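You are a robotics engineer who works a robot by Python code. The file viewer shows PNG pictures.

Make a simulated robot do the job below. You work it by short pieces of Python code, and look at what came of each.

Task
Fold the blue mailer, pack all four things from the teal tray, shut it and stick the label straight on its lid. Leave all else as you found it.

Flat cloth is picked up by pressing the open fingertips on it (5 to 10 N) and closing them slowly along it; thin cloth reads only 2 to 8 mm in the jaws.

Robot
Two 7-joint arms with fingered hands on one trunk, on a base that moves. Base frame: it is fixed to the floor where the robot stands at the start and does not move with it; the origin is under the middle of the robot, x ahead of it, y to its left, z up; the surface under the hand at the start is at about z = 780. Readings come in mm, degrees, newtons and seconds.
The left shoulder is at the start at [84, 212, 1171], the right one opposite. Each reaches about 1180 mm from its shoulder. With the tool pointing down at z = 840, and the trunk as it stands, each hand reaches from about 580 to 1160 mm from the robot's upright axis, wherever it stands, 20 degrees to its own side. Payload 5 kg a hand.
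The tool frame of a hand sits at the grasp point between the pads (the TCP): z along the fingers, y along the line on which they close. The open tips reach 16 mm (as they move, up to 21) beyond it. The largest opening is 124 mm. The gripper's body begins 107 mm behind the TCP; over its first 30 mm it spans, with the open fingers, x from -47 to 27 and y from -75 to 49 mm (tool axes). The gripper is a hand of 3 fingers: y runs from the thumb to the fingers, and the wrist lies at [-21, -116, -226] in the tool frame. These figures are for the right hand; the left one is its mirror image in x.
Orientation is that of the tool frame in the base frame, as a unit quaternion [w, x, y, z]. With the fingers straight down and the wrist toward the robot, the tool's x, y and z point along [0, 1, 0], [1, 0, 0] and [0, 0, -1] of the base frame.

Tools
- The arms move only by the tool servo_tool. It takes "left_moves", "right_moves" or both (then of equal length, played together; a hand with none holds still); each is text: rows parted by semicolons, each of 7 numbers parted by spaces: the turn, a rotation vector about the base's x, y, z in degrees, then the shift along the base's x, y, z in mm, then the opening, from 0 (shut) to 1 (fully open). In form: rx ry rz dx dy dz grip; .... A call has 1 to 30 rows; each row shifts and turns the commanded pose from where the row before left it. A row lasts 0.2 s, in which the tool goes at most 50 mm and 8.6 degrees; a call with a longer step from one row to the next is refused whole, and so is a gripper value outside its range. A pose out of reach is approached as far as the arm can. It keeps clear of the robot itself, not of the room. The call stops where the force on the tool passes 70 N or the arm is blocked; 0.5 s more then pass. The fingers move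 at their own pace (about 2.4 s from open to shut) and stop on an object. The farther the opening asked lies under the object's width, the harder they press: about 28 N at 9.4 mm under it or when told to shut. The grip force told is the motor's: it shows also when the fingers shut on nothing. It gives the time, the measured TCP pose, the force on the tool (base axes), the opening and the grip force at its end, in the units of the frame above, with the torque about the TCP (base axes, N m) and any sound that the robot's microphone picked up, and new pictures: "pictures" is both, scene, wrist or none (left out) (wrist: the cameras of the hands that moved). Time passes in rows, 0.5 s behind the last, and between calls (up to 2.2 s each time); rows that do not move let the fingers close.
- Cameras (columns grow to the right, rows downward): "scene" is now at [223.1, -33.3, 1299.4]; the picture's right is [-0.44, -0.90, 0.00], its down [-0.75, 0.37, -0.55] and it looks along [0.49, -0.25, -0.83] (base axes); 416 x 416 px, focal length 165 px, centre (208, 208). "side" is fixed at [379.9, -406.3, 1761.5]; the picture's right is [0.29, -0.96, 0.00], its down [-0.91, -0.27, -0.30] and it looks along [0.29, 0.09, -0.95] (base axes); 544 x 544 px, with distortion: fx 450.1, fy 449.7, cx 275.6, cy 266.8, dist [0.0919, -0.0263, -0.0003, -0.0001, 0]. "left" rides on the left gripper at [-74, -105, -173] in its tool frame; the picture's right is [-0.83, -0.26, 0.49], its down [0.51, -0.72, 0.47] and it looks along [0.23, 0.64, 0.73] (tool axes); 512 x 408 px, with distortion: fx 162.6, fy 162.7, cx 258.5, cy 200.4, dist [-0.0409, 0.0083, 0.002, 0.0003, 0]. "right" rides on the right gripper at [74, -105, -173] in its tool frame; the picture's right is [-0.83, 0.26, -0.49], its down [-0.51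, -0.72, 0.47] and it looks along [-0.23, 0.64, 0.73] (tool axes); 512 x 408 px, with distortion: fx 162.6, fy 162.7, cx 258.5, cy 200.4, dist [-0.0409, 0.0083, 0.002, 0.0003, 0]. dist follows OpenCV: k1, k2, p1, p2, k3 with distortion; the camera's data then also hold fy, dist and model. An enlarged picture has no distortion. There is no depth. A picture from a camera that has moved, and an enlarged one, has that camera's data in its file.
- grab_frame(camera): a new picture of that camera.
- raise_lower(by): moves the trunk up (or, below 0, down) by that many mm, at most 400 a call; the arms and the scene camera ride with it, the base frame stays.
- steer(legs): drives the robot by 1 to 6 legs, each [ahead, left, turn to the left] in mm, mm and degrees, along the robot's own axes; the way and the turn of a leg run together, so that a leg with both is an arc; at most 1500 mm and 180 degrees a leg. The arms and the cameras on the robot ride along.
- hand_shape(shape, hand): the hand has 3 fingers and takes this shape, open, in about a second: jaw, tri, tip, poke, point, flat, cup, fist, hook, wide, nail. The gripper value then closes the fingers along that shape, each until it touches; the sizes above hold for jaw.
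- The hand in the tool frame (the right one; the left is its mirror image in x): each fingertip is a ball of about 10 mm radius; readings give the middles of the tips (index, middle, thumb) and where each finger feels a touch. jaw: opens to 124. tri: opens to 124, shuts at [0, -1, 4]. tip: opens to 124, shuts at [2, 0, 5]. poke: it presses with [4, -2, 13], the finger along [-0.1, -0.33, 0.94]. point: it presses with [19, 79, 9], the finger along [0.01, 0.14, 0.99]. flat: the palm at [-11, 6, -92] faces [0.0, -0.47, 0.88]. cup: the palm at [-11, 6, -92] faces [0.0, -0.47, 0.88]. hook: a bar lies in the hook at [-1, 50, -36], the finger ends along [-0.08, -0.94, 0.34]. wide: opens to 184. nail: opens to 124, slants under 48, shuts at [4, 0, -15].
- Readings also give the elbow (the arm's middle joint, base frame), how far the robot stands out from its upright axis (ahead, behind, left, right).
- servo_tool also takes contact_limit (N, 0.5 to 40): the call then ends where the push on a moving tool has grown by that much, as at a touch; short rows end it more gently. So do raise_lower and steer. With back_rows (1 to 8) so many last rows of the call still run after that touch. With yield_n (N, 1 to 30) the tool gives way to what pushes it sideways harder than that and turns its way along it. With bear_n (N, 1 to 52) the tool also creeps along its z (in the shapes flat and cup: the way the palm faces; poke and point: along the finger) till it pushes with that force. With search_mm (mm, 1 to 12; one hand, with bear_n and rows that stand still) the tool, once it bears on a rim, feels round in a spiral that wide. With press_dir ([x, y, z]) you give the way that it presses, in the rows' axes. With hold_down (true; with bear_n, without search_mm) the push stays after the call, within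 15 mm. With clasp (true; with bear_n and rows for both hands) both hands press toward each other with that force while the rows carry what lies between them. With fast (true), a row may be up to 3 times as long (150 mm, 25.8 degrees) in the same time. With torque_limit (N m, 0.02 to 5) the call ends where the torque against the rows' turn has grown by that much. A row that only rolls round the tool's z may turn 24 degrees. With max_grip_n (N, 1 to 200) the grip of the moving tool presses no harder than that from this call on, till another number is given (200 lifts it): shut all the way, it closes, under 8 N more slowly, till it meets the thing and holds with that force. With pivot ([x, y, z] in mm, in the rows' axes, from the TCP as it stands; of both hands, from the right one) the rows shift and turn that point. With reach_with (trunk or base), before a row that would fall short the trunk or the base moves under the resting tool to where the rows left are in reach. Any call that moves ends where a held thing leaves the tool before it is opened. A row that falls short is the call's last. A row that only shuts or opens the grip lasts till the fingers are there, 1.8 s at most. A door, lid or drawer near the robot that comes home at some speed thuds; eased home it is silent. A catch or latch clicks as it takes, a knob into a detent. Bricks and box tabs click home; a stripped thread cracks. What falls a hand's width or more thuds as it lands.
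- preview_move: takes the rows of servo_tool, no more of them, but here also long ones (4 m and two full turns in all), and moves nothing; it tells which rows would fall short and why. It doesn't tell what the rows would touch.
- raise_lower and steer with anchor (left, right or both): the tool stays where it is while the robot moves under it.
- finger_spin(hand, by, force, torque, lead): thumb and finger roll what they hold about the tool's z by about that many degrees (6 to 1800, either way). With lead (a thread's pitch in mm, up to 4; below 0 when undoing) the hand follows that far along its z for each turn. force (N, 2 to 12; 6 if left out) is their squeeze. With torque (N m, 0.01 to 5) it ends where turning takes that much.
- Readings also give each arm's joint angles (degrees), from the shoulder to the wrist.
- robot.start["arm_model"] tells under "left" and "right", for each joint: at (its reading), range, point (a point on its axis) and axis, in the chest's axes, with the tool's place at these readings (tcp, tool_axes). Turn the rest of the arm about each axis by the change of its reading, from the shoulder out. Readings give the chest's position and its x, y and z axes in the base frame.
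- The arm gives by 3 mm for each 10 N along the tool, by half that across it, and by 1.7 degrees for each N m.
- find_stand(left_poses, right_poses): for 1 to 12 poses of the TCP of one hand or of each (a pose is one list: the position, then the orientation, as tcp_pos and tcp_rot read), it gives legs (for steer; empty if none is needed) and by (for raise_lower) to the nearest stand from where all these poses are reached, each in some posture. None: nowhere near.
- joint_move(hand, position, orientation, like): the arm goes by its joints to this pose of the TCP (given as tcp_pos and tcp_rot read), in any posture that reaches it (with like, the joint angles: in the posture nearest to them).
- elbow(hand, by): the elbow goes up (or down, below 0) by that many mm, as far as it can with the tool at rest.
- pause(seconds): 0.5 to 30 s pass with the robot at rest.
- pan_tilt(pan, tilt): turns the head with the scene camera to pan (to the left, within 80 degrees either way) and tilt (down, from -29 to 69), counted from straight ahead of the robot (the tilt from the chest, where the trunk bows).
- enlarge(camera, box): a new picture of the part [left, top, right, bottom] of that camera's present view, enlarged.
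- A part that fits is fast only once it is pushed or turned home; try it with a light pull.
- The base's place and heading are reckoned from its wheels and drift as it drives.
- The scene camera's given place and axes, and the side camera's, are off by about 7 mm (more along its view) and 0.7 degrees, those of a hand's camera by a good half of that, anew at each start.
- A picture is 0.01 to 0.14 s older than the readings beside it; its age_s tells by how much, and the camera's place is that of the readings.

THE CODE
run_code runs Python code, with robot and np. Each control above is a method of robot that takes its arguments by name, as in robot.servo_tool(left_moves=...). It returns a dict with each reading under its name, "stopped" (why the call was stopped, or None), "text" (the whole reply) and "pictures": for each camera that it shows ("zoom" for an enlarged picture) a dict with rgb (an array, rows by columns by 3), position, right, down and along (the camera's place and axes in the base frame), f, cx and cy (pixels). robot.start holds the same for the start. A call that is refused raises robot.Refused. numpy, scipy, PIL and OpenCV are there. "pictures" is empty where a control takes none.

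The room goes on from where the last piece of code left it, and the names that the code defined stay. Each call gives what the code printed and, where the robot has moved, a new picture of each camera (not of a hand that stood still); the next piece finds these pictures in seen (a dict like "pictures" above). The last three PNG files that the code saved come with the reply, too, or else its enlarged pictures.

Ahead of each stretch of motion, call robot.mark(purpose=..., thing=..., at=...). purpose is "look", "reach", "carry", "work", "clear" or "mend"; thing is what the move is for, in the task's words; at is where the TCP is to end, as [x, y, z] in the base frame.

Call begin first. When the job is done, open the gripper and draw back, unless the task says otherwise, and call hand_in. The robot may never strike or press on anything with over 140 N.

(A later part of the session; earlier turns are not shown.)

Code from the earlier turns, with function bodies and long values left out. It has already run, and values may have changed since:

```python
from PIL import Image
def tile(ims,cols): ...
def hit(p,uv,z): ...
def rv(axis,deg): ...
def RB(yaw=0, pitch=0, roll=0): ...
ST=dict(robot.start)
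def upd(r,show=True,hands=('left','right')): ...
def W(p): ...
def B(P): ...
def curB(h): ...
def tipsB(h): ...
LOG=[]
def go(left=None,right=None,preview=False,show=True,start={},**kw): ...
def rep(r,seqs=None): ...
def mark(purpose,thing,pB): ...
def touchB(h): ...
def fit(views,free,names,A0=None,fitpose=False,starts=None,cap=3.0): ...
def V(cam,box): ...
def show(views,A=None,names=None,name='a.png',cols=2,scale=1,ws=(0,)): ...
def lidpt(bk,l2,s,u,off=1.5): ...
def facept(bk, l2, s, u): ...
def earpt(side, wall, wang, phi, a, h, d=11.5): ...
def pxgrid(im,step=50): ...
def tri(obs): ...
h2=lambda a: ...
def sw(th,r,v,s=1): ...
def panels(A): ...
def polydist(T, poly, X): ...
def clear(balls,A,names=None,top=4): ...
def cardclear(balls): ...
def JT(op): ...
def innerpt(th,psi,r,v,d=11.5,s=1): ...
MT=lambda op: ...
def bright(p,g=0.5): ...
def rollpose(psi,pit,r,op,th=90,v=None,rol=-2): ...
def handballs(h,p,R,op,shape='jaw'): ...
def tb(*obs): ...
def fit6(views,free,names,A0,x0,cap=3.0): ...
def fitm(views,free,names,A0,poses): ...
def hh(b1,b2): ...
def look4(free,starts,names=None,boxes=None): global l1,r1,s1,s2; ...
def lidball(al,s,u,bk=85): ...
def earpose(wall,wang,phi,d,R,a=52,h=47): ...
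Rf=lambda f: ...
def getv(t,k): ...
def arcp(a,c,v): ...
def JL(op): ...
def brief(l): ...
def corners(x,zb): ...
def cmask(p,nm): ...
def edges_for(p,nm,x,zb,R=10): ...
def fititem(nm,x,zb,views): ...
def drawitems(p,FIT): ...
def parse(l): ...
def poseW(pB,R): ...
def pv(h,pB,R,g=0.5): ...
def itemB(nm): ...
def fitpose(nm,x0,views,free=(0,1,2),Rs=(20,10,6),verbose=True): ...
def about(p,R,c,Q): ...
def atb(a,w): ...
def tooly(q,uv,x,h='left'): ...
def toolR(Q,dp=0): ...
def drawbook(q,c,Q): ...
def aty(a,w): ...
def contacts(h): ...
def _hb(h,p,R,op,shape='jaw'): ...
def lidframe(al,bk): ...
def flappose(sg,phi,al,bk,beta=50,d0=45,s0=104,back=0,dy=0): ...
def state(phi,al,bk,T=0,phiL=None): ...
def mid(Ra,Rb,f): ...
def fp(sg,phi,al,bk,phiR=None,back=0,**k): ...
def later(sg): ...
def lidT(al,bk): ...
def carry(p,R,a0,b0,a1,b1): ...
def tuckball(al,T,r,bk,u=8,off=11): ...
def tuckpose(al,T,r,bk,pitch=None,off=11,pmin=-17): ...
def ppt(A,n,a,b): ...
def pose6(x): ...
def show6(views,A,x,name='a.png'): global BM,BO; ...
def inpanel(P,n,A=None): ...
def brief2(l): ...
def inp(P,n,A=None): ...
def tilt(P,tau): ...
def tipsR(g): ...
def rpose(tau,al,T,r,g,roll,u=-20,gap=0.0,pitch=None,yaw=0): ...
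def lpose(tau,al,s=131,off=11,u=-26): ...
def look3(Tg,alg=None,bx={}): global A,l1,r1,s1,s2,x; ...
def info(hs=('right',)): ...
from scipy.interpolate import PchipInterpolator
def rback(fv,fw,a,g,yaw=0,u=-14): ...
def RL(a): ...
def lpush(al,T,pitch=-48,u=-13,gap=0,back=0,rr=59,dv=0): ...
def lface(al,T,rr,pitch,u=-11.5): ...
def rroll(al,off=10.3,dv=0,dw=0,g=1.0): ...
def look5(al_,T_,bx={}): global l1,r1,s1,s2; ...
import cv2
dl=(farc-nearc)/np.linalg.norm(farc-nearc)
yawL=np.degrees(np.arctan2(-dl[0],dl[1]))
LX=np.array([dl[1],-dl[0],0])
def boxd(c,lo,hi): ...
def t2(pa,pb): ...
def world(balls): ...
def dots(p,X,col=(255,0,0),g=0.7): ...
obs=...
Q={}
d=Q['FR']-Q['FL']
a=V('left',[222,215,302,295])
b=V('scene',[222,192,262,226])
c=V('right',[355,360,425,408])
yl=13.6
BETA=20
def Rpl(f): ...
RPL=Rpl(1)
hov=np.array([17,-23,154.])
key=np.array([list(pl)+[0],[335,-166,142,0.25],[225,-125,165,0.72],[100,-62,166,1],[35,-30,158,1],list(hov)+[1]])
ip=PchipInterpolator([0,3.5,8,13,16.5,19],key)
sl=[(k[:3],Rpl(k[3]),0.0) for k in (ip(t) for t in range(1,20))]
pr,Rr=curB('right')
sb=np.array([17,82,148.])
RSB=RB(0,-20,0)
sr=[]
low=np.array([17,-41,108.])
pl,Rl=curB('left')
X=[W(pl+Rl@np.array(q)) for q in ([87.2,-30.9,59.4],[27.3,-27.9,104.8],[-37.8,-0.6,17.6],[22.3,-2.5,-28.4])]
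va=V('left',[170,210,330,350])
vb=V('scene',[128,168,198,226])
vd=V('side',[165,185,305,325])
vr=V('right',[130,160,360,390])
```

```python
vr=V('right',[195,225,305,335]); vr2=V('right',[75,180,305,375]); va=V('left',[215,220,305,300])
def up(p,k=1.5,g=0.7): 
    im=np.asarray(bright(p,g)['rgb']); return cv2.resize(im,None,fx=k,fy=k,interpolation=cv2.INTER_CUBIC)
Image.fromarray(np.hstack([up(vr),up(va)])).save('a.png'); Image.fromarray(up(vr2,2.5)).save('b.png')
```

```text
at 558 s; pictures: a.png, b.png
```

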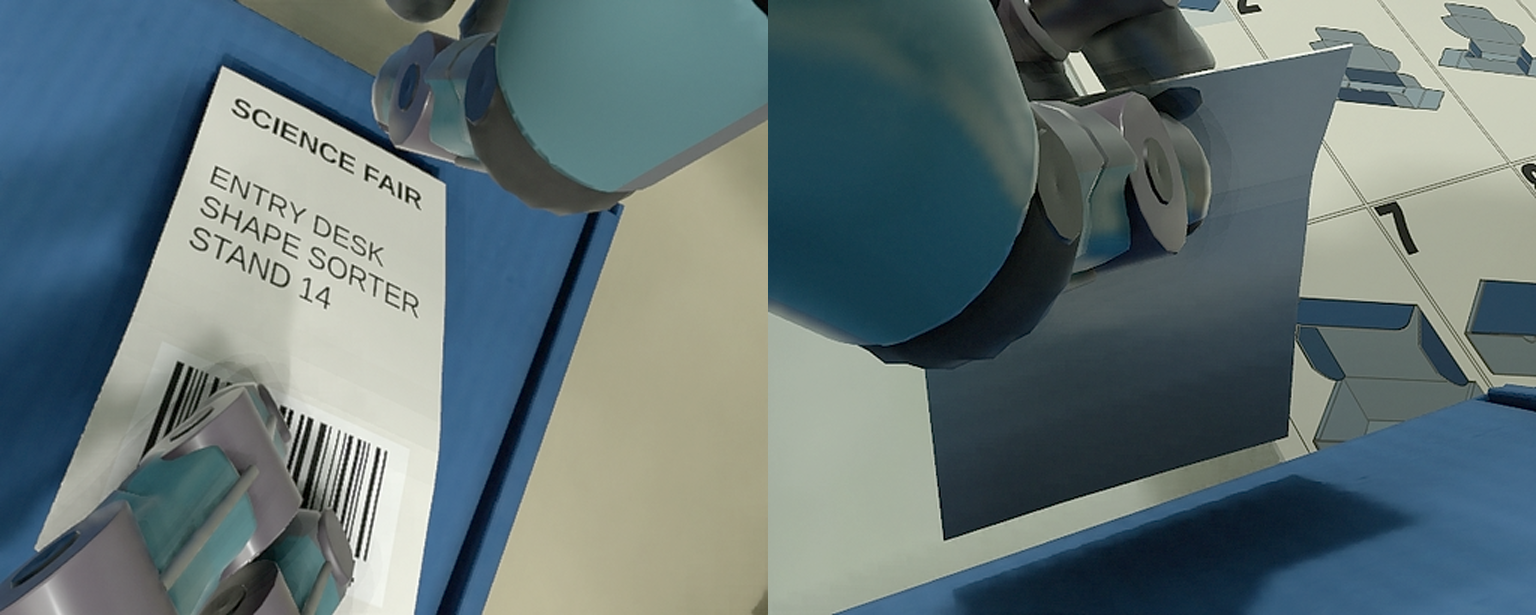

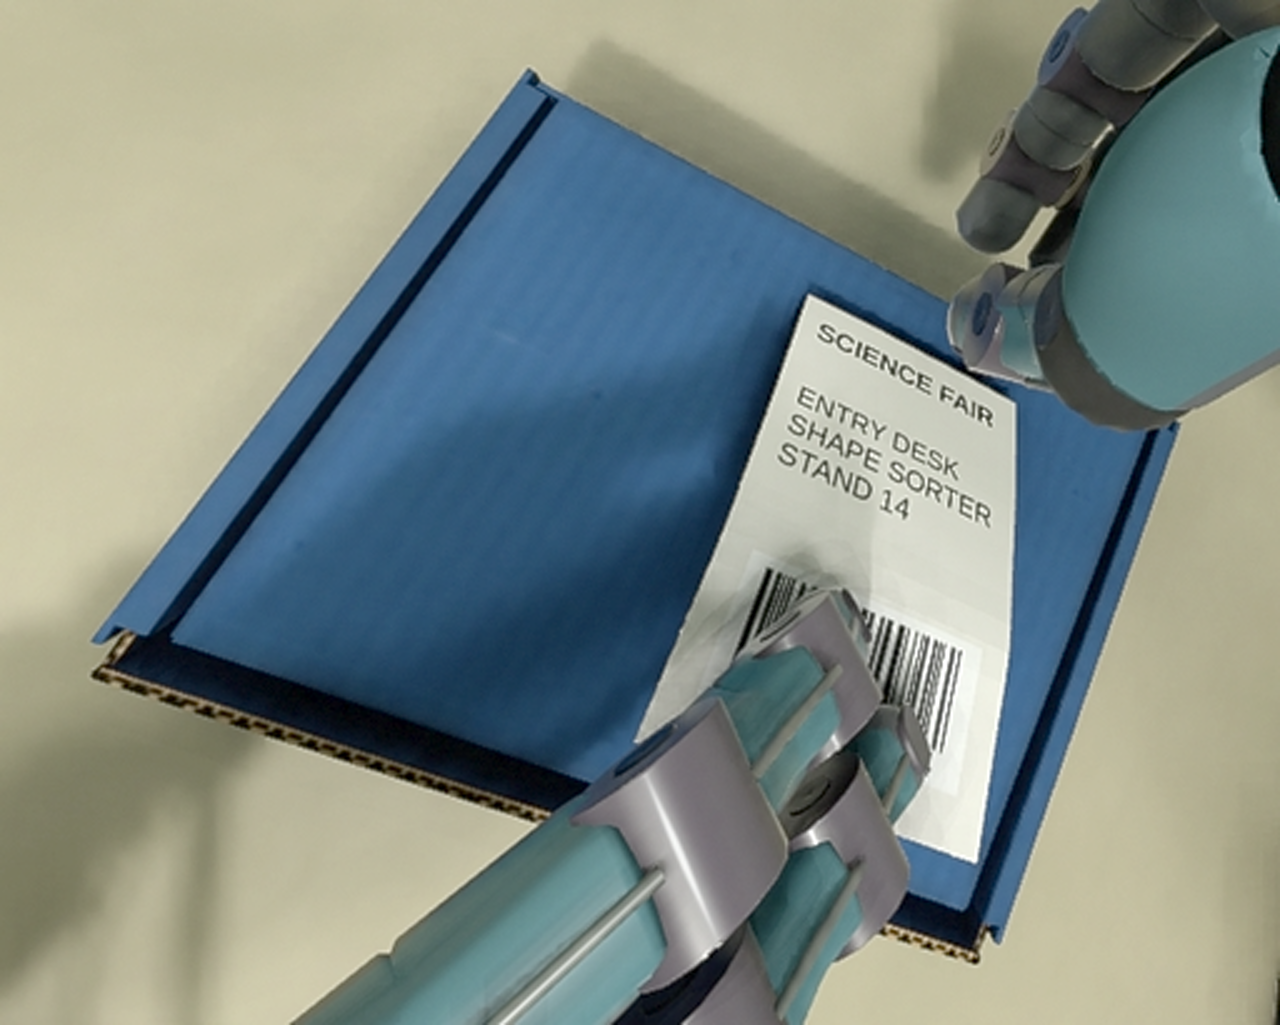

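```python
obs={'FL':[(vr,np.array((222,66))/1.5),(va,np.array((944-768,540))/1.5)],'FR':[(vr,np.array((445,183))/1.5),(va,np.array((1287-768,436))/1.5)],'NR':[(vr2,np.array((978,864))/2.5),(va,np.array((1352-768,44))/1.5)]}
Q={}
for k,o in obs.items():
    X,e=tri(o); Q[k]=B(X); print(k,Q[k].round(1),e)
d=Q['FR']-Q['FL']; print('width',np.linalg.norm(d),'far edge yaw',np.degrees(np.arctan2(d[1],d[0])),'roll',np.degrees(np.arcsin(d[2]/np.linalg.norm(d))))
d=Q['FR']-Q['NR']; print('side yaw',np.degrees(np.arctan2(-d[0],d[1])),np.linalg.norm(d))
LC={}
for k,px,w_ in (('backL',(557,98),77.5),('back',(940,299),77.5),('frontL',(172,641),74),('frontR',(966,911),74),('rightfar',(1146,434),77.3)):
    LC[k]=B(hit(vr2,np.array(px)/2.5,BO[2]+w_)); print(k,LC[k].round(1))
for a_,b_ in (('backL','back'),('frontL','frontR')): d=LC[b_]-LC[a_]; print(np.degrees(np.arctan2(d[1],d[0])))
for a_,b_ in (('frontL','backL'),('frontR','rightfar')): d=LC[b_]-LC[a_]; print(np.degrees(np.arctan2(-d[0],d[1])))
```

```text
FL [-16.7  58.7  87.2] [0.8, 0.8]
FR [59.4 58.9 85.9] [0.8, 0.8]
NR [ 60.6 -29.6 157.2] [1.0, 1.0]
width 76.10807624478623 far edge yaw 0.11237715735403224 roll -1.0318361647721375
side yaw 0.8120052713285869 113.60070299416385
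backL [-107.2   75.4   77.5]
back [24.7 77.3 77.5]
frontL [-105.1  -74.2   74. ]
frontR [115. -74.  74.]
rightfar [114.9  70.4  77.3]
0.8400879846049661
0.05128507101041278
0.8169661560924756
0.04613548803678372
at 558 s; pictures: none, as the robot has not moved
```

```python
pl,Rl=curB('left'); pr,Rr=curB('right')
R2=rv([0,1,0],-1.0)@Rl
sl=[(pl+np.array([-0.5,-0.3,-4]),mid(Rl,R2,0.5),0.0),(pl+np.array([-1,-0.5,-9.5]),R2,0.0)]
c=np.array([58.3,77.0]); d0=sl[-1][0][1:]-c; rad=np.linalg.norm(d0); a0=np.arctan2(d0[1],-d0[0]); a1=np.arcsin(34/rad); print(rad,np.degrees(a0),np.degrees(a1))
for f in (0.12,0.28,0.46,0.64,0.8,0.92,1):
    a_=a0+(a1-a0)*f; r_=rad-0.6*min(1,2*f); sl.append((np.array([pl[0]-1,c[0]-r_*np.cos(a_),c[1]+r_*np.sin(a_)]),R2,0.0))
tp=tipsB('right'); off=(tp[0]+tp[1])/2-pr; pin=np.array([20,49,88.5])-off; print(pin)
above=pin+np.array([0,0,12]); P=PchipInterpolator([0,3,6,9],[pr,pr+[0,-3,-6],above+[0,9,15],above])
sr=[(P(i),Rr,0.04) for i in range(1,10)]
for a_,b_ in zip(sl,sr): print(a_[0].round(1),b_[0].round(1),hh(handballs('left',*a_[:2],0),handballs('right',*b_[:2],6))[0])
print(hh(handballs('left',*sl[-1][:2],0),handballs('right',pin,Rr,6))[0])
mark('carry','label',sl[-1][0])
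r=go(left=sl,right=sr,contact_limit=8)
vr=V('right',[150,190,330,408]); va=V('left',[200,200,320,300]); vb=V('scene',[135,170,195,222])
Image.fromarray(tile([np.asarray(bright(p,0.7)['rgb']) for p in (vr,va,vb)],3)).save('a.png')
```

```text
105.61408086877066 39.66521799333051 18.779487905209763
[16.87598852 39.51832031 97.38317525]
[ 17.  -22.8 149.9] [ 15.9  81.1 146.6] (50.7, 'middle', 'thumb')
[ 16.5 -23.  144.4] [ 15.9  80.1 144.4] (50.7, 'middle', 'thumb')
[ 16.5 -25.8 140.7] [ 15.9  78.5 141.5] (52.0, 'middle', 'thumb')
[ 16.5 -29.2 135.6] [ 16.2  70.9 136.9] (48.2, 'middle', 'thumb')
[ 16.5 -32.6 129.6] [ 16.6  57.9 130.5] (39.1, 'middle', 'thumb')
[ 16.5 -35.8 123.5] [ 16.9  48.5 124.4] (33.2, 'middle', 'thumb')
[ 16.5 -38.4 118. ] [ 16.9  44.1 119.2] (31.6, 'middle', 'thumb')
[ 16.5 -40.1 113.7] [ 16.9  40.8 114.2] (29.8, 'middle', 'thumb')
[ 16.5 -41.1 110.8] [ 16.9  39.5 109.4] (29.1, 'middle', 'thumb')
(26.3, 'middle', 'thumb')
t 560.7 stopped: None
  | left_touch: [[-8.6, 1.3, 4.3], [14.9, -1.1, 4.2], [0.3, -0.4, 3.2]]
  | left joints allow a turn about the tool's z of: [230.0, -60.0]
  | right joints allow a turn about the tool's z of: [120.0, -180.0]
left tcpB [ 15.6 -40.8 109.5] err [-0.9  0.3 -1.3] 0.4deg F [-0.1 -0.6  0. ] T [-0.01 -0.01  0.01] open 0.1 gf 12.0
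   tips [[26.2, -40.4, 117.6], [7.0, -26.9, 110.8], [18.2, -42.3, 101.8]] tool [[-10.0, 7.9, 4.0], [14.5, 6.5, 4.2], [-1.2, -7.6, 3.2]]
   q [43.9, 37.8, -62.5, 92.4, 28.3, 30.7, 28.2] elbowB [-296. -629.  206.]
right tcpB [ 16.1  38.9 109.7] err [-0.8 -0.6  0.3] 0.0deg F [ 0.2  0.  -0.6] T [ 0.01 -0.03 -0.01] open 6.5 gf 0.1
   tips [[8.2, 48.5, 100.5], [30.3, 48.2, 101.2], [15.9, 24.6, 111.5]] tool [[7.9, 12.2, 5.5], [-14.2, 11.6, 4.9], [0.2, -14.1, 3.1]]
   q [77.8, 32.2, -73.0, 93.1, 49.1, -89.2, 80.7] elbowB [469. -94. 363.]
at 561 s; pictures: scene, right, left, side, a.png
```

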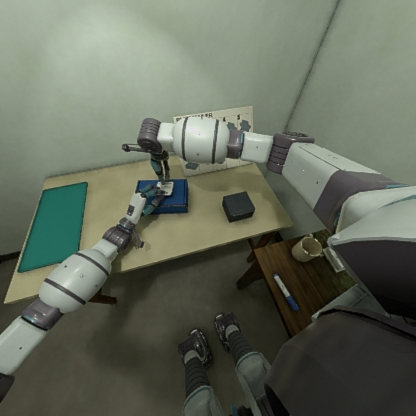

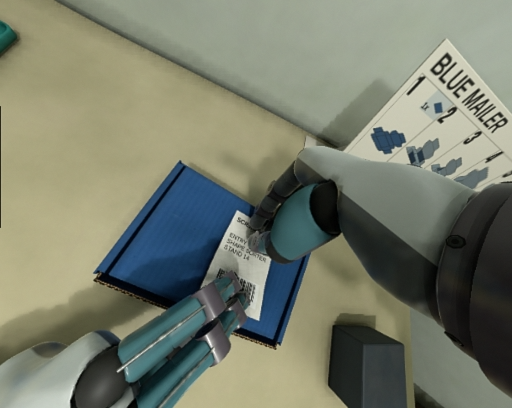

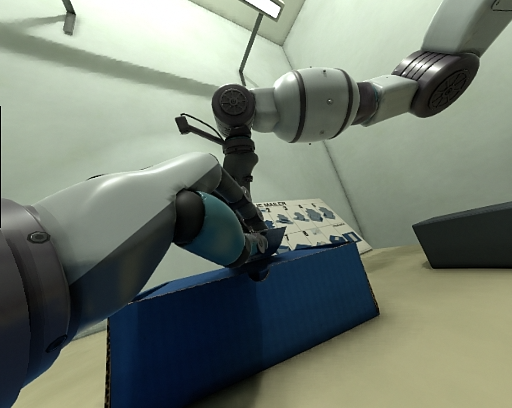

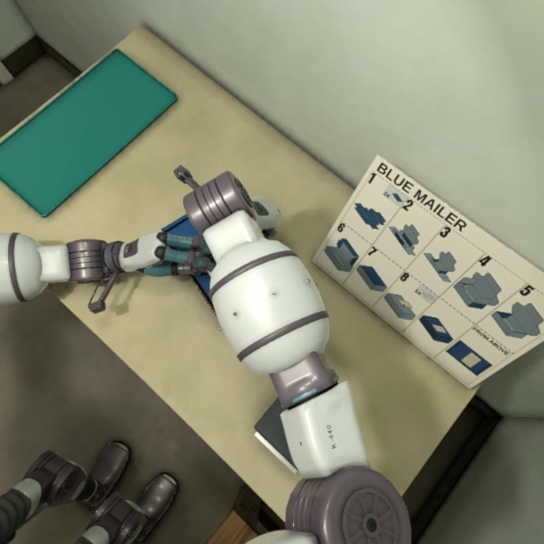

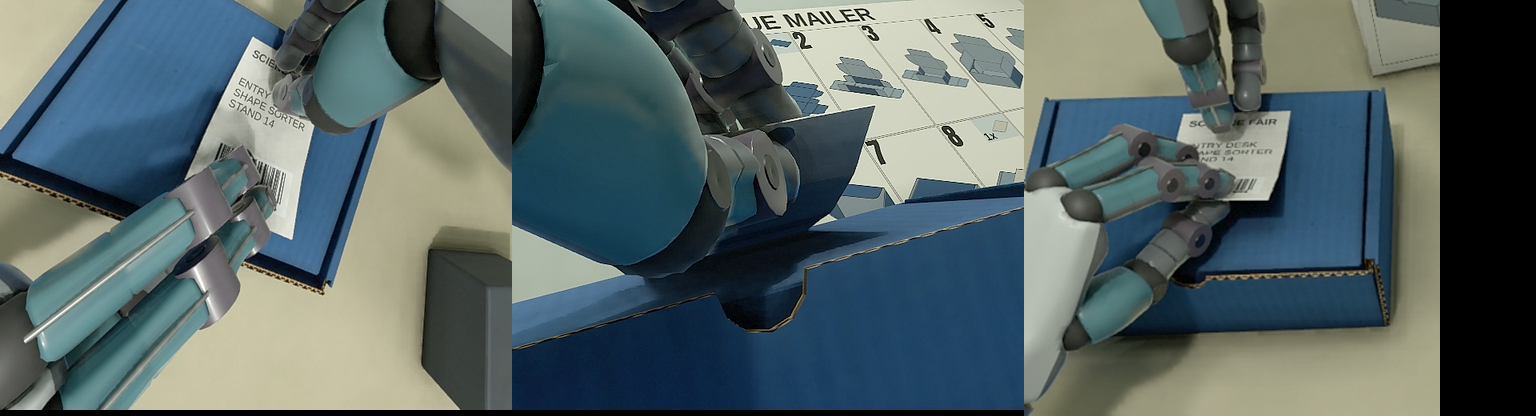

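```python
pr,Rr=curB('right')
sr=[(pr+np.array([0,-0.5*i,-d]),Rr,0.04) for i,d in enumerate((4,7,8,8,8,8))]
mark('work','label',pr+np.array([0,-2.5,-13]))
r=go(right=sr,bear_n=7,press_dir=[0,0,-1],hold_down=True)
print(touchB('right')); rep(r)
vr=V('right',[150,190,330,408]); va=V('left',[200,200,320,300]); vb=V('scene',[135,170,195,222])
Image.fromarray(tile([np.asarray(bright(p,0.7)['rgb']) for p in (vr,va,vb)],3)).save('a.png')
```

```text
t 562.4 stopped: None
  | left_touch: [[-9.0, 0.6, 3.2], [15.0, -0.4, 3.5], [0.0, -0.2, 2.6]]
  | right_touch: [[10.7, 11.1, 15.8], [-15.5, 15.7, 13.8], -]
  | right joints allow a turn about the tool's z of: [120.0, -180.0]
right tcpB [17.4 39.9 95.8] err [ 1.3  3.6 -5.9] 0.2deg F [1.5 2.3 9.4] T [ 0.06  0.04 -0.06] open 5.0 gf 0.0
   tips [[8.8, 47.4, 88.2], [31.6, 49.2, 87.2], [17.2, 25.6, 97.6]] tool [[8.6, 9.6, 4.7], [-14.2, 11.6, 4.9], [0.2, -14.1, 3.1]]
   q [76.7, 32.0, -73.1, 92.6, 48.0, -88.1, 80.8] elbowB [469. -97. 355.]
[array([ 6.6, 45.1, 77.3]), array([32.8, 50.1, 77.5])]
t 562.4 stopped: None
  | left_touch: [[-9.0, 0.6, 3.2], [15.0, -0.4, 3.5], [0.0, -0.2, 2.6]]
  | right_touch: [[10.7, 11.1, 15.8], [-15.5, 15.7, 13.8], -]
  | right joints allow a turn about the tool's z of: [120.0, -180.0]
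left tcpB [ 16.8 -41.4 109.8]  F [-0.8  1.2  0. ] T [ 0.02 -0.01  0.04] open 0.0 gf 12.6
   tips [[27.5, -41.0, 117.9], [8.3, -27.4, 110.6], [19.5, -42.9, 102.1]] tool [[-10.0, 7.9, 4.0], [14.5, 6.1, 4.5], [-1.2, -7.6, 3.2]]
   q [43.8, 37.7, -62.6, 92.3, 28.3, 30.8, 28.2] elbowB [-298. -635.  208.]
right tcpB [17.4 39.9 95.8]  F [1.5 2.3 9.4] T [ 0.06  0.04 -0.06] open 5.0 gf 0.0
   tips [[8.8, 47.4, 88.2], [31.6, 49.2, 87.2], [17.2, 25.6, 97.6]] tool [[8.6, 9.6, 4.7], [-14.2, 11.6, 4.9], [0.2, -14.1, 3.1]]
   q [76.7, 32.0, -73.1, 92.6, 48.0, -88.1, 80.8] elbowB [469. -97. 355.]
at 562 s; pictures: scene, right, side, a.png
```

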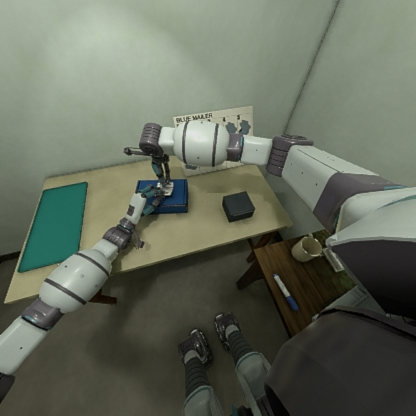

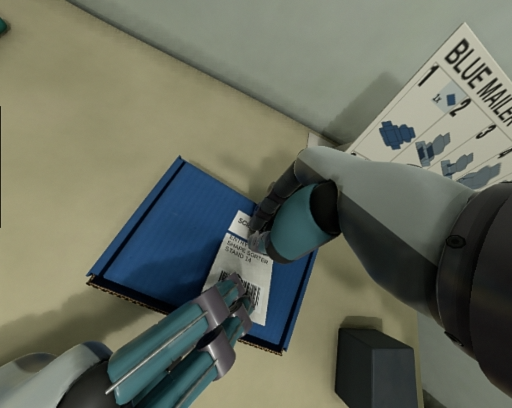

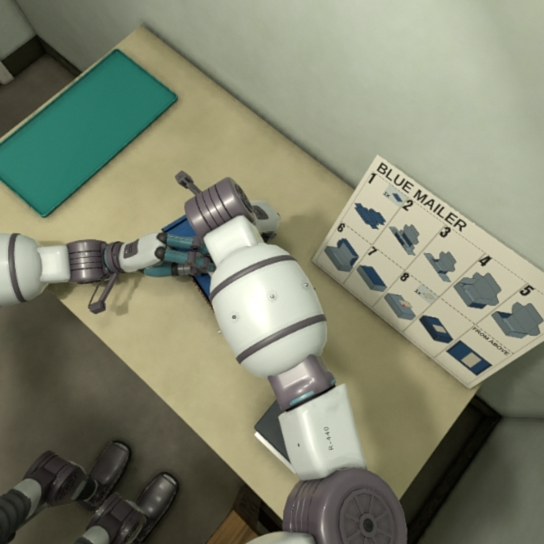

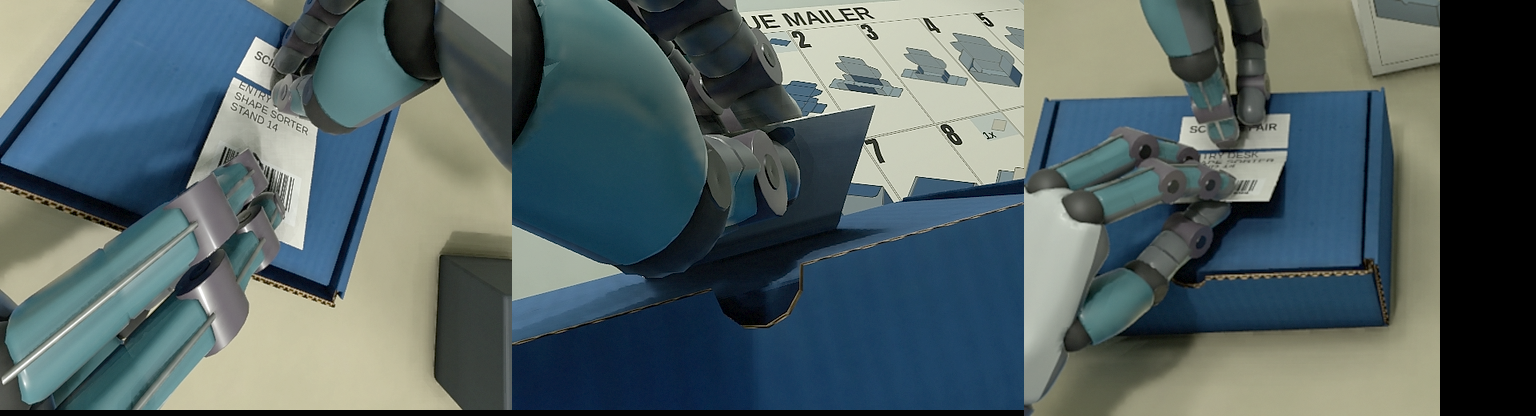

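```python
vr=V('right',[205,200,285,280]); vb=V('scene',[152,178,182,200])
Image.fromarray(np.hstack([cv2.resize(up(vr),(768,615)),cv2.resize(up(vb),(768,615))])).save('a.png')
```

```text
at 562 s; pictures: a.png
```

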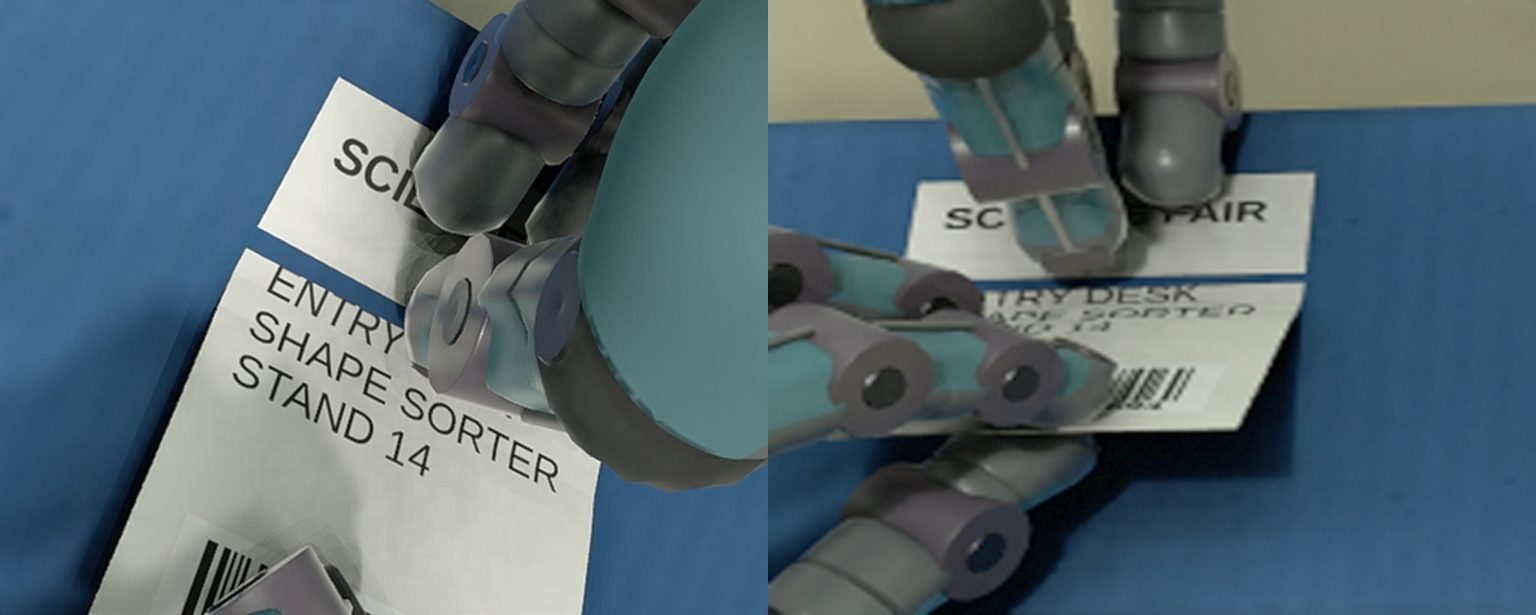

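```python
pl,Rl=curB('left'); zb=-Rl[:,2]; yb=Rl[:,1]
steps=[(0,2,0.06,0),(1,4,0.11,0),(8,4,0.12,0),(19,4,0.12,0),(34,4,0.13,0),(54,5,0.17,0.05),(78,9,0.22,0.2),(104,15,0.28,0.45),(128,21,0.34,0.7),(146,26,0.4,0.9),(154,28,0.42,1)]
sl=[(pl+zb*b_+np.array([-15*f,0,h_]),Rl,g) for b_,h_,g,f in steps]
for p,R,g in sl: print(p.round(0),{k:v for k,v in world(handballs('left',p,R,124*g)).items() if k in('table','box')})
mark('clear','label',sl[-1][0])
r=go(left=sl)
rep(r)
vr=V('right',[150,190,330,370]); va=V('left',[230,190,350,290]); vb=V('scene',[135,170,195,222])
Image.fromarray(tile([np.asarray(bright(p,0.7)['rgb']) for p in (vr,va,vb)],3)).save('a.png')
```

```text
[ 17. -41. 112.] {'table': (30, 'wrist'), 'box': (3, 'thumb')}
[ 16. -42. 114.] {'table': (32, 'wrist'), 'box': (3, 'thumb')}
[ 12. -47. 117.] {'table': (35, 'wrist'), 'box': (5, 'thumb')}
[  5. -55. 120.] {'table': (39, 'wrist'), 'box': (9, 'thumb')}
[ -4. -66. 125.] {'table': (44, 'wrist'), 'box': (14, 'thumb')}
[-17. -80. 133.] {'table': (52, 'wrist'), 'box': (23, 'thumb')}
[-34. -97. 146.] {'table': (64, 'wrist'), 'box': (38, 'thumb')}
[ -54. -115.  161.] {'table': (79, 'wrist'), 'box': (58, 'thumb')}
[ -72. -133.  175.] {'table': (93, 'wrist'), 'box': (78, 'thumb')}
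[ -86. -145.  186.] {'table': (104, 'wrist'), 'box': (94, 'thumb')}
[ -92. -151.  191.] {'table': (109, 'wrist'), 'box': (101, 'thumb')}
t 565.2 stopped: None
  | left_touch: [-, -, [1.4, -32.7, 4.5]]
  | right_touch: [[12.1, 13.5, 15.7], -, -]
  | left joints allow a turn about the tool's z of: [240.0, -40.0]
left tcpB [ -93.4 -151.   189.3] err [-1.   0.1 -1.4] 0.1deg F [-0.  -0.6  0.2] T [0.02 0.01 0.05] open 56.1 gf 0.0
   tips [[-82.1, -137.6, 221.7], [-101.0, -124.8, 217.1], [-93.6, -166.6, 148.9]] tool [[-8.5, 35.5, 5.3], [14.8, 35.7, 4.4], [0.2, -43.2, 2.8]]
   q [39.7, 57.9, -58.2, 107.2, 32.7, 34.2, 32.0] elbowB [-377. -747.  307.]
t 565.2 stopped: None
  | left_touch: [-, -, [1.4, -32.7, 4.5]]
  | right_touch: [[12.1, 13.5, 15.7], -, -]
  | left joints allow a turn about the tool's z of: [240.0, -40.0]
left tcpB [ -93.4 -151.   189.3]  F [-0.  -0.6  0.2] T [0.02 0.01 0.05] open 56.1 gf 0.0
   tips [[-82.1, -137.6, 221.7], [-101.0, -124.8, 217.1], [-93.6, -166.6, 148.9]] tool [[-8.5, 35.5, 5.3], [14.8, 35.7, 4.4], [0.2, -43.2, 2.8]]
   q [39.7, 57.9, -58.2, 107.2, 32.7, 34.2, 32.0] elbowB [-377. -747.  307.]
right tcpB [15.1 36.2 97.4]  F [-1.1  0.6  5.6] T [ 0.06  0.1  -0.02] open 5.7 gf 0.2
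   tips [[6.7, 45.3, 88.3], [29.3, 45.5, 88.8], [14.9, 21.9, 99.2]] tool [[8.4, 11.6, 5.6], [-14.2, 11.6, 4.9], [0.2, -14.1, 3.1]]
   q [76.6, 32.0, -73.1, 92.6, 48.1, -88.0, 80.8] elbowB [ 469. -102.  354.]
at 566 s; pictures: scene, left, side, a.png
```

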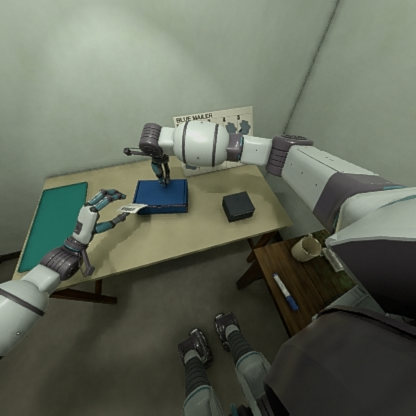

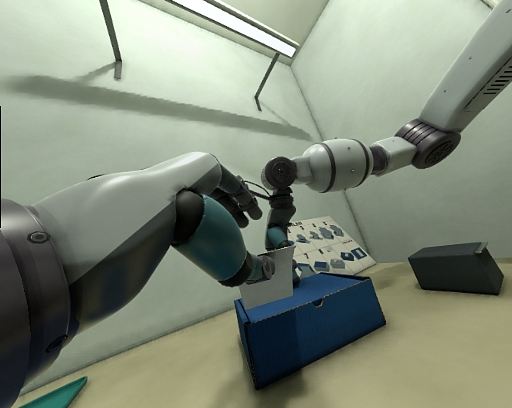

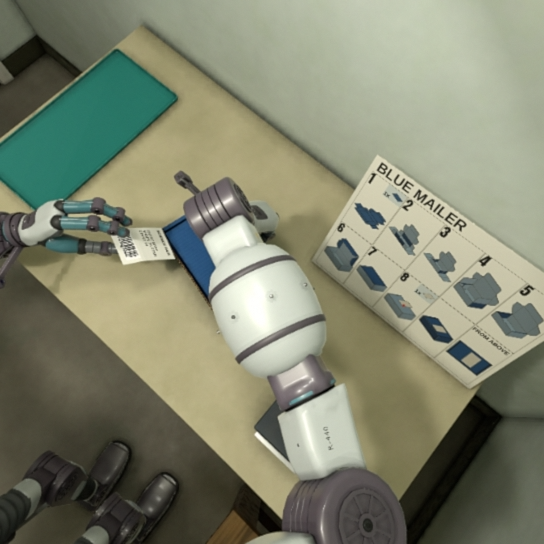

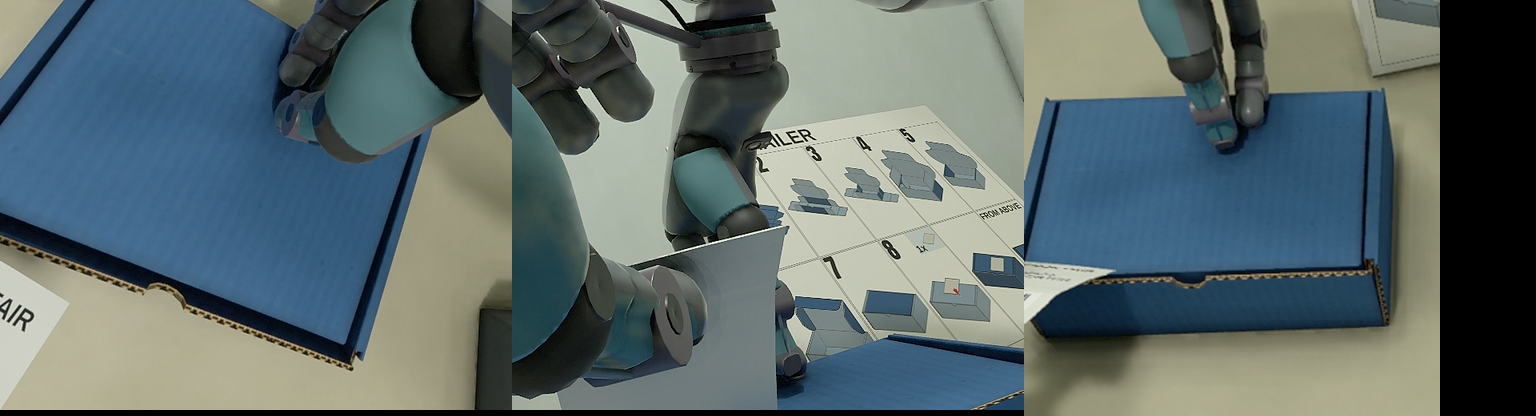

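```python
vd=V('side',[95,200,190,295]); vb=V('scene',[108,188,154,226]); va=V('left',[228,232,308,316]); vr=V('right',[60,300,200,408])
Image.fromarray(tile([np.asarray(bright(p,0.8)['rgb']) for p in (vd,vb,va,vr)],2)).save('a.png')
print(contacts('left'))
```

```text
[None, None, array([ 1.2, 10.5,  1.7])]
at 566 s; pictures: a.png
```

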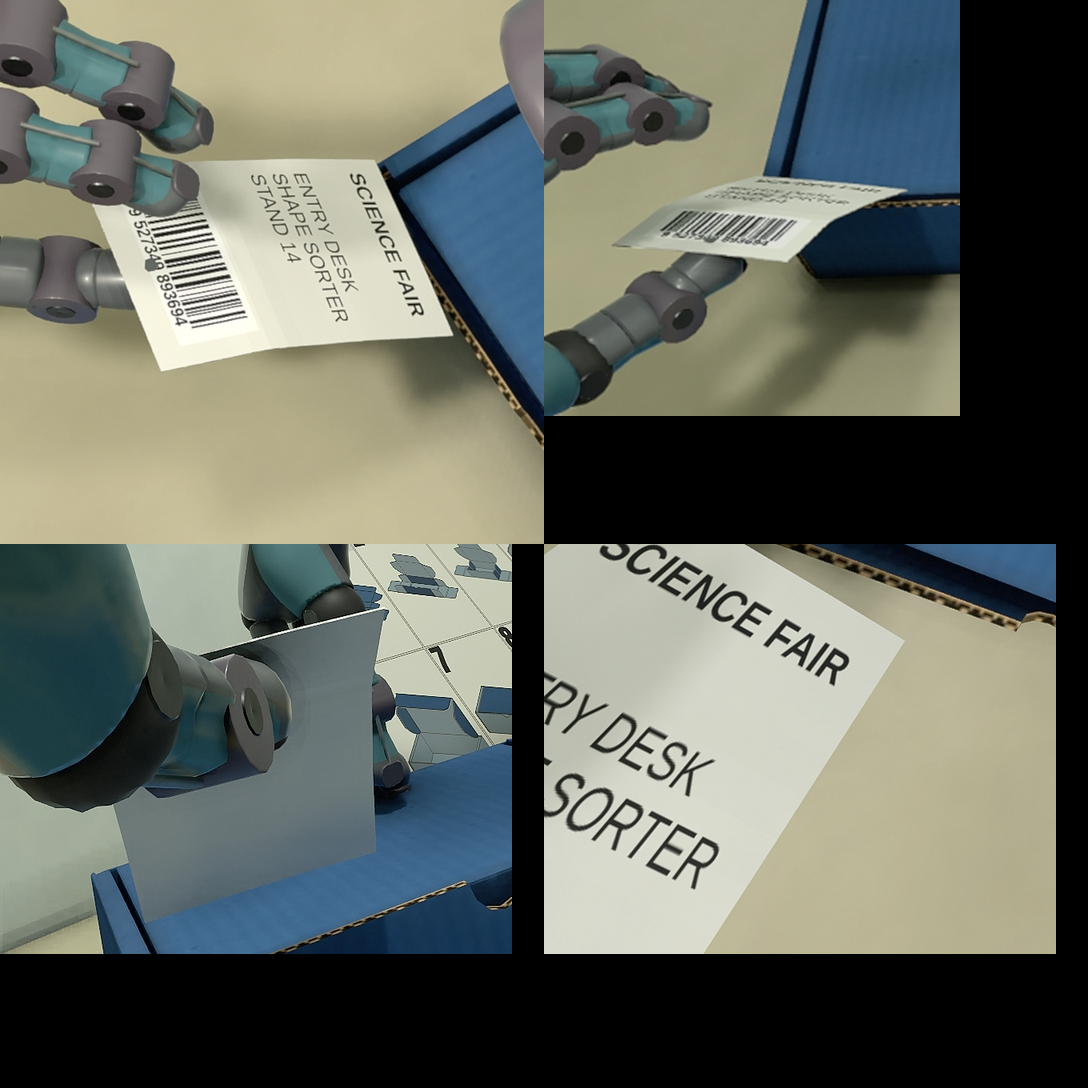

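```python
obs={'FR':[(vd,(452,335)),(vb,(908-544,188)),(va,(376,852-544)),(vr,(905-544,641-544))],
'FL':[(vd,(376,160)),(vb,(758-544,177)),(va,(145,922-544))],
'NR':[(vd,(161,371)),(vb,(793-544,263)),(va,(385,608-544))],
'spot':[(vd,(153,264)),(vb,(712-544,240))],'kinkR':[(vd,(275,348)),(vb,(833-544,222))]}
Q={}; pl,Rl=curB('left')
for k,o in obs.items():
    X,e=tri(o); Q[k]=B(X); print(k,Q[k].round(1),e,'tool',((Q[k]-pl)@Rl).round(1))
Q['NL']=Q['NR']+Q['FL']-Q['FR']
d=Q['FR']-Q['FL']; print('width',np.linalg.norm(d),'far edge yaw',np.degrees(np.arctan2(d[1],d[0])),'roll',np.degrees(np.arcsin(d[2]/np.linalg.norm(d))))
ex=d/np.linalg.norm(d); ey=Q['kinkR']-Q['NR']; print('first strip',np.linalg.norm(ey)); ey-=ex*(ey@ex); ey/=np.linalg.norm(ey); ez=np.cross(ex,ey)
th=tipsB('left')[2]; nc=(Q['NR']+Q['NL'])/2
for nm,P in (('thumb',th),('spot',Q['spot']),('touch',touchB('left')[0])): print(nm,np.round([(P-nc)@ex,(P-nc)@ey,(P-nc)@ez],1))
print('normal B',ez.round(2),'tool',(ez@Rl).round(2),'ex tool',(ex@Rl).round(2))
```

```text
FR [-39.  -88.2  95.8] [1.2, 0.9, 1.5, 0.3] tool [ 13.7 -57.5 110.3]
FL [-113.7  -76.5   94.4] [0.9, 0.2, 1.0] tool [ 79.7 -56.9  73.3]
NR [ -52.4 -173.2  168.7] [1.7, 1.4, 0.4] tool [-40.5 -26.3  16.5]
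spot [ -90.4 -157.3  163.1] [0.6, 0.6] tool [ -0.1 -26.3   6.4]
kinkR [ -48.6 -139.8  147.5] [0.6, 0.6] tool [-19.7 -31.8  49.9]
width 75.62188841299202 far edge yaw -8.934639422769811 roll 1.0477227853668594
first strip 39.719029446627175
thumb [ -4.3  10.3 -16. ]
spot [-2.4 10.9  1.2]
touch [-4.6 10.8 -5.4]
normal B [0.07 0.53 0.85] tool [0.06 0.99 0.13] ex tool [-0.87 -0.01  0.49]
at 566 s; pictures: none, as the robot has not moved
```

```python
r=robot.pause(seconds=0.5); upd(r,False); rep(r); print(contacts('left'))
print(LOG[-1])
```

```text
t 566.6 stopped: None
  | left_mean force: [-0.19, -0.54, 0.24]
  | left_touch: [-, -, [1.0, -26.9, 4.5]]
  | right_mean force: [1.3, -0.01, 7.35]
  | right_touch: [[12.5, 13.3, 17.1], -, -]
left tcpB [ -93.3 -151.   189.3]  F [ 0.5 -0.3 -0.7] T [ 0.02 -0.02  0.  ] open 52.0 gf 0.2
   tips [[-82.0, -138.7, 222.0], [-100.9, -124.8, 217.1], [-93.0, -164.5, 154.8]] tool [[-9.1, 35.3, 4.4], [14.8, 35.7, 4.4], [-0.2, -37.0, 2.5]]
   q [39.7, 57.9, -58.2, 107.2, 32.7, 34.2, 32.1] elbowB [-378. -746.  303.]
right tcpB [15.2 36.4 97.9]  F [-1.5  1.   7. ] T [0.09 0.13 0.03] open 4.9 gf 0.1
   tips [[6.7, 45.4, 88.8], [29.3, 45.7, 89.3], [15.0, 22.0, 99.7]] tool [[8.4, 11.6, 5.6], [-14.2, 11.6, 4.9], [0.2, -14.1, 3.1]]
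   q [76.6, 32.0, -73.1, 92.6, 48.1, -88.0, 80.8] elbowB [472. -98. 353.]
[None, None, array([1.6, 4.3, 2. ])]
clock: 565.2
left_tcp_pos: [591.6, -48.2, 971.6]
left_tcp_rot: [0.572, 0.801, 0.175, -0.014]
left_wrist_force: [-0.5, 0.4, 0.2]
left_ft_torque: [0.0, -0.02, 0.05]
left_opening: 56.1
left_gripper_force: 0.0
left_shape: jaw
left_fingertips: [[-8.5, 35.5, 5.3], [14.8, 35.7, 4.4], [0.2, -43.2, 2.8]]
left_touch: [-, -, [1.4, -32.7, 4.5]]
left_joint angles: [39.7, 57.9, -58.2, 107.2, 32.7, 34.2, 32.0]
left_elbow: [300.0, 543.8, 1089.4]
right_tcp_pos: [671.1, -249.5, 879.7]
right_tcp_rot: [-0.154, 0.887, 0.43, -0.071]
right_wrist_force: [1.2, 0.5, 5.6]
right_still pressing with: 7
right_ft_torque: [0.04, -0.11, -0.02]
right_opening: 5.7
right_gripper_force: 0.2
right_shape: jaw
right_fingertips: [[8.4, 11.6, 5.6], [-14.2, 11.6, 4.9], [0.2, -14.1, 3.1]]
right_touch: [[12.1, 13.5, 15.7], -, -]
right_joint angles: [76.6, 32.0, -73.1, 92.6, 48.1, -88.0, 80.8]
right_elbow: [281.1, -520.1, 1135.8]
left joints allow a turn about the tool's z of: [240.0, -40.0]
trunk travel left (down, up): [-520.0, 44.0]
robot x, y, heading: [-11.6, 0.9, -14.3]
stands out: [806.0, 260.0, 694.0, 525.0]
chest position: [9.4, -1.5, 1341.6]
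chest axes: [[0.9306, -0.2379, -0.2783], [0.2476, 0.9689, -0.0001], [0.2697, -0.0689, 0.9605]]
head pan, tilt: [-26.4, 56.5]
at 567 s; pictures: scene, side
```

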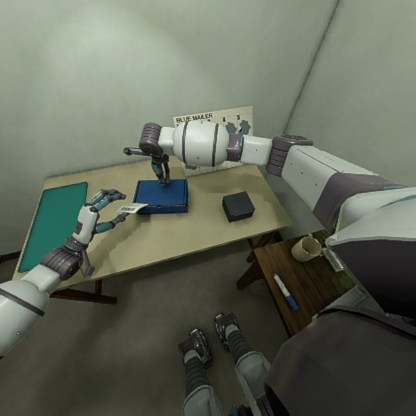

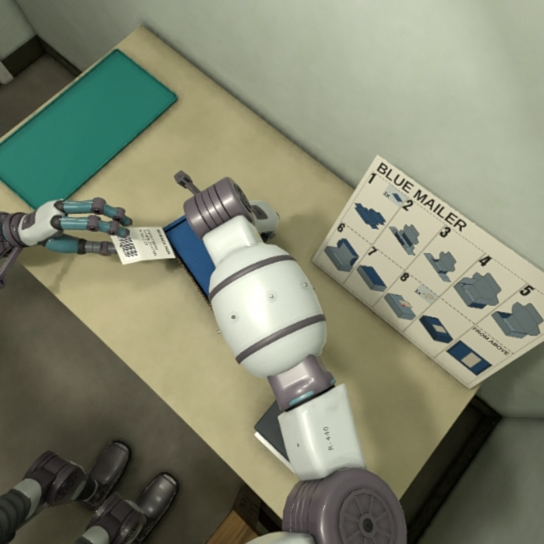

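```python
pl,Rl=curB('left'); thL=tipsB('left')[2]
farc0=(Q['FL']+Q['FR'])/2; relfar=farc0-thL; print(thL,relfar)
# turn that levels the label's width axis and makes it parallel to u
Rfix=rv([0,1,0],1.05)@rv([0,0,1],9.3); print((Rfix@ex).round(3))
GH=0.16; thT=np.array([0,-(62*GH+10.9),3.2]); th0T=(thL-pl)@Rl
RH=rv([1,0,0],-5)@Rfix@Rl
thH=np.array([21,58.2,89])-Rfix@relfar; print('thumb at hover',thH)
N=14; P=PchipInterpolator([0,5,10,14],[thL,thL+(thH-thL)*0.3+[0,0,8],thL+(thH-thL)*0.85+[0,0,4],thH])
gs=[0.37,0.32,0.27,0.22,0.16]+[0.16]*9; sl=[]
for i in range(1,N+1):
    R=mid(Rl,RH,min(1,i/9)); g=gs[i-1]; f=(0.42-g)/(0.42-GH); sl.append((P(i)-R@(th0T+(thT-th0T)*f),R,g))
pr,Rr=curB('right'); GP=0.7; RPN=RB(0,-28,0); TH7=tipsR(GP)[0]
sb=np.array([20,56,132.])-RPN@TH7; P2=PchipInterpolator([0,2,5,9],[pr,pr+[0,1,12],[18,68,124],sb]); sr=[]
for i in range(1,N+1):
    sr.append((P2(min(i,9)),mid(Rr,RPN,min(1,i/8)),float(np.clip(0.04+0.0825*(i-1),0.04,GP))))
for (p,R,g),(p2,R2,g2) in zip(sl,sr):
    bl=handballs('left',p,R,124*g); br=handballs('right',p2,R2,124*g2)
    print(p.round(0),p2.round(0),world(bl)['table'],world(bl)['box'],world(br)['box'],hh(bl,br)[0])
go(left=sl,right=sr,preview=True)
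```

```text
[ -93.04824638 -164.48486775  154.75890219] [ 16.72525341  82.11098609 -59.69680785]
[ 1.     0.006 -0.   ]
thumb at hover [ 18.85852045 -25.53456086 148.74608262]
[ -89. -146.  189.] [ 15.  37. 104.] (110, 'wrist') (97, 'thumb') (6, 'index') (118.1, 'middle', 'cam')
[ -83. -140.  188.] [ 15.  37. 110.] (111, 'wrist') (94, 'thumb') (10, 'middle') (121.3, 'middle', 'cam')
[ -77. -133.  186.] [ 16.  44. 116.] (112, 'wrist') (90, 'thumb') (13, 'middle') (127.2, 'middle', 'cam')
[ -69. -125.  184.] [ 17.  56. 122.] (112, 'wrist') (85, 'thumb') (17, 'middle') (136.5, 'middle', 'cam')
[ -61. -116.  181.] [ 18.  68. 124.] (111, 'wrist') (80, 'thumb') (20, 'index') (142.7, 'middle', 'thumb')
[ -50. -102.  180.] [ 19.  78. 123.] (113, 'wrist') (75, 'thumb') (26, 'index') (131.1, 'middle', 'thumb')
[-36. -84. 179.] [ 19.  87. 121.] (114, 'wrist') (70, 'thumb') (35, 'index') (115.0, 'middle', 'thumb')
[-22. -66. 177.] [ 20.  96. 117.] (114, 'wrist') (66, 'thumb') (46, 'index') (98.4, 'middle', 'thumb')
[ -9. -50. 175.] [ 20. 106. 110.] (115, 'wrist') (64, 'thumb') (43, 'thumb') (84.9, 'middle', 'thumb')
[  0. -39. 173.] [ 20. 106. 110.] (113, 'wrist') (62, 'thumb') (43, 'thumb') (71.5, 'middle', 'thumb')
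[  6. -31. 172.] [ 20. 106. 110.] (112, 'wrist') (61, 'thumb') (43, 'thumb') (62.6, 'middle', 'thumb')
[ 11. -25. 171.] [ 20. 106. 110.] (111, 'wrist') (60, 'thumb') (43, 'thumb') (55.0, 'middle', 'thumb')
[ 15. -20. 169.] [ 20. 106. 110.] (109, 'wrist') (59, 'thumb') (43, 'thumb') (49.4, 'middle', 'thumb')
[ 17. -18. 168.] [ 20. 106. 110.] (108, 'wrist') (57, 'thumb') (43, 'thumb') (46.5, 'middle', 'thumb')
14 rows; every row is in reach
left fingertips at the last pose, as now bent (base frame): [[634.0, -236.0, 983.0], [656.0, -226.0, 978.0], [614.0, -209.0, 918.0]]
right fingertips at the last pose, as now bent (base frame): [[733.0, -297.0, 878.0], [719.0, -315.0, 878.0], [711.0, -290.0, 892.0]]
at 567 s; pictures: scene, side
```

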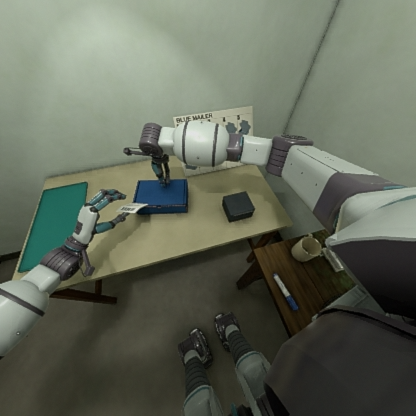

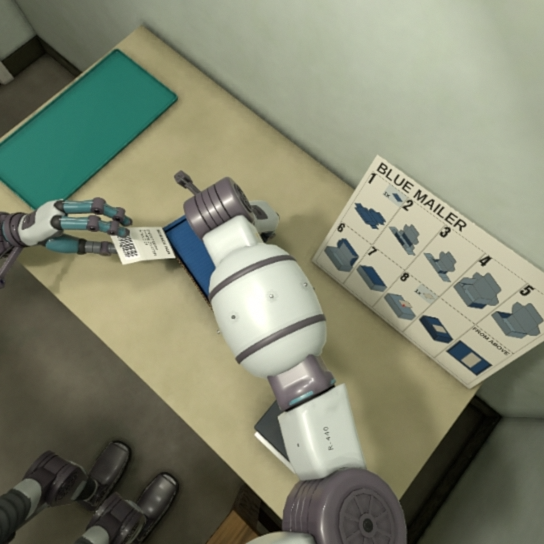

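```python
sl=[(p+np.array([0,0,3*min(1,(i+1)/6)]),R,g) for i,(p,R,g) in enumerate(sl)]
mark('mend','label',sl[-1][0])
r=go(left=sl,right=sr)
print(contacts('left'))
vr=V('right',[150,235,300,385]); va=V('left',[215,215,315,315]); vb=V('scene',[135,168,195,220])
Image.fromarray(np.hstack([up(vr),up(va)])).save('a.png')
```

```text
t 570.0 stopped: None
  | left_touch: [-, -, [1.1, -15.5, 5.0]]
  | left joints allow a turn about the tool's z of: [180.0, -170.0]
  | right joints allow a turn about the tool's z of: [90.0, -120.0]
left tcpB [ 17.8 -16.9 172.2] err [0.7 0.9 0.9] 0.3deg F [ 0.1 -0.4  1.5] T [-0.02  0.04 -0.01] open 21.5 gf 0.2
   tips [[28.0, -7.7, 188.7], [6.7, 3.5, 184.0], [19.8, -25.3, 149.9]] tool [[-9.1, 18.8, 5.1], [15.3, 20.4, 5.3], [0.2, -23.6, 4.0]]
   q [36.3, 33.9, -47.7, 103.7, 36.8, 9.0, 15.1] elbowB [-263. -653.  175.]
right tcpB [ 22.  106.5 105.5] err [ 2.   1.  -4.4] 0.5deg F [ 0.2  0.1 -0.9] T [ 0.02 -0.01  0.  ] open 84.4 gf 0.1
   tips [[12.9, 150.9, 75.7], [38.5, 150.7, 75.9], [22.1, 57.6, 128.9]] tool [[9.0, 53.2, 5.0], [-16.6, 52.9, 5.0], [0.0, -54.2, 2.8]]
   q [79.2, 28.4, -69.1, 76.0, 57.5, -87.7, 67.0] elbowB [435. -89. 365.]
[None, None, array([0.9, 8.1, 1. ])]
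at 570 s; pictures: scene, right, left, side, a.png
```

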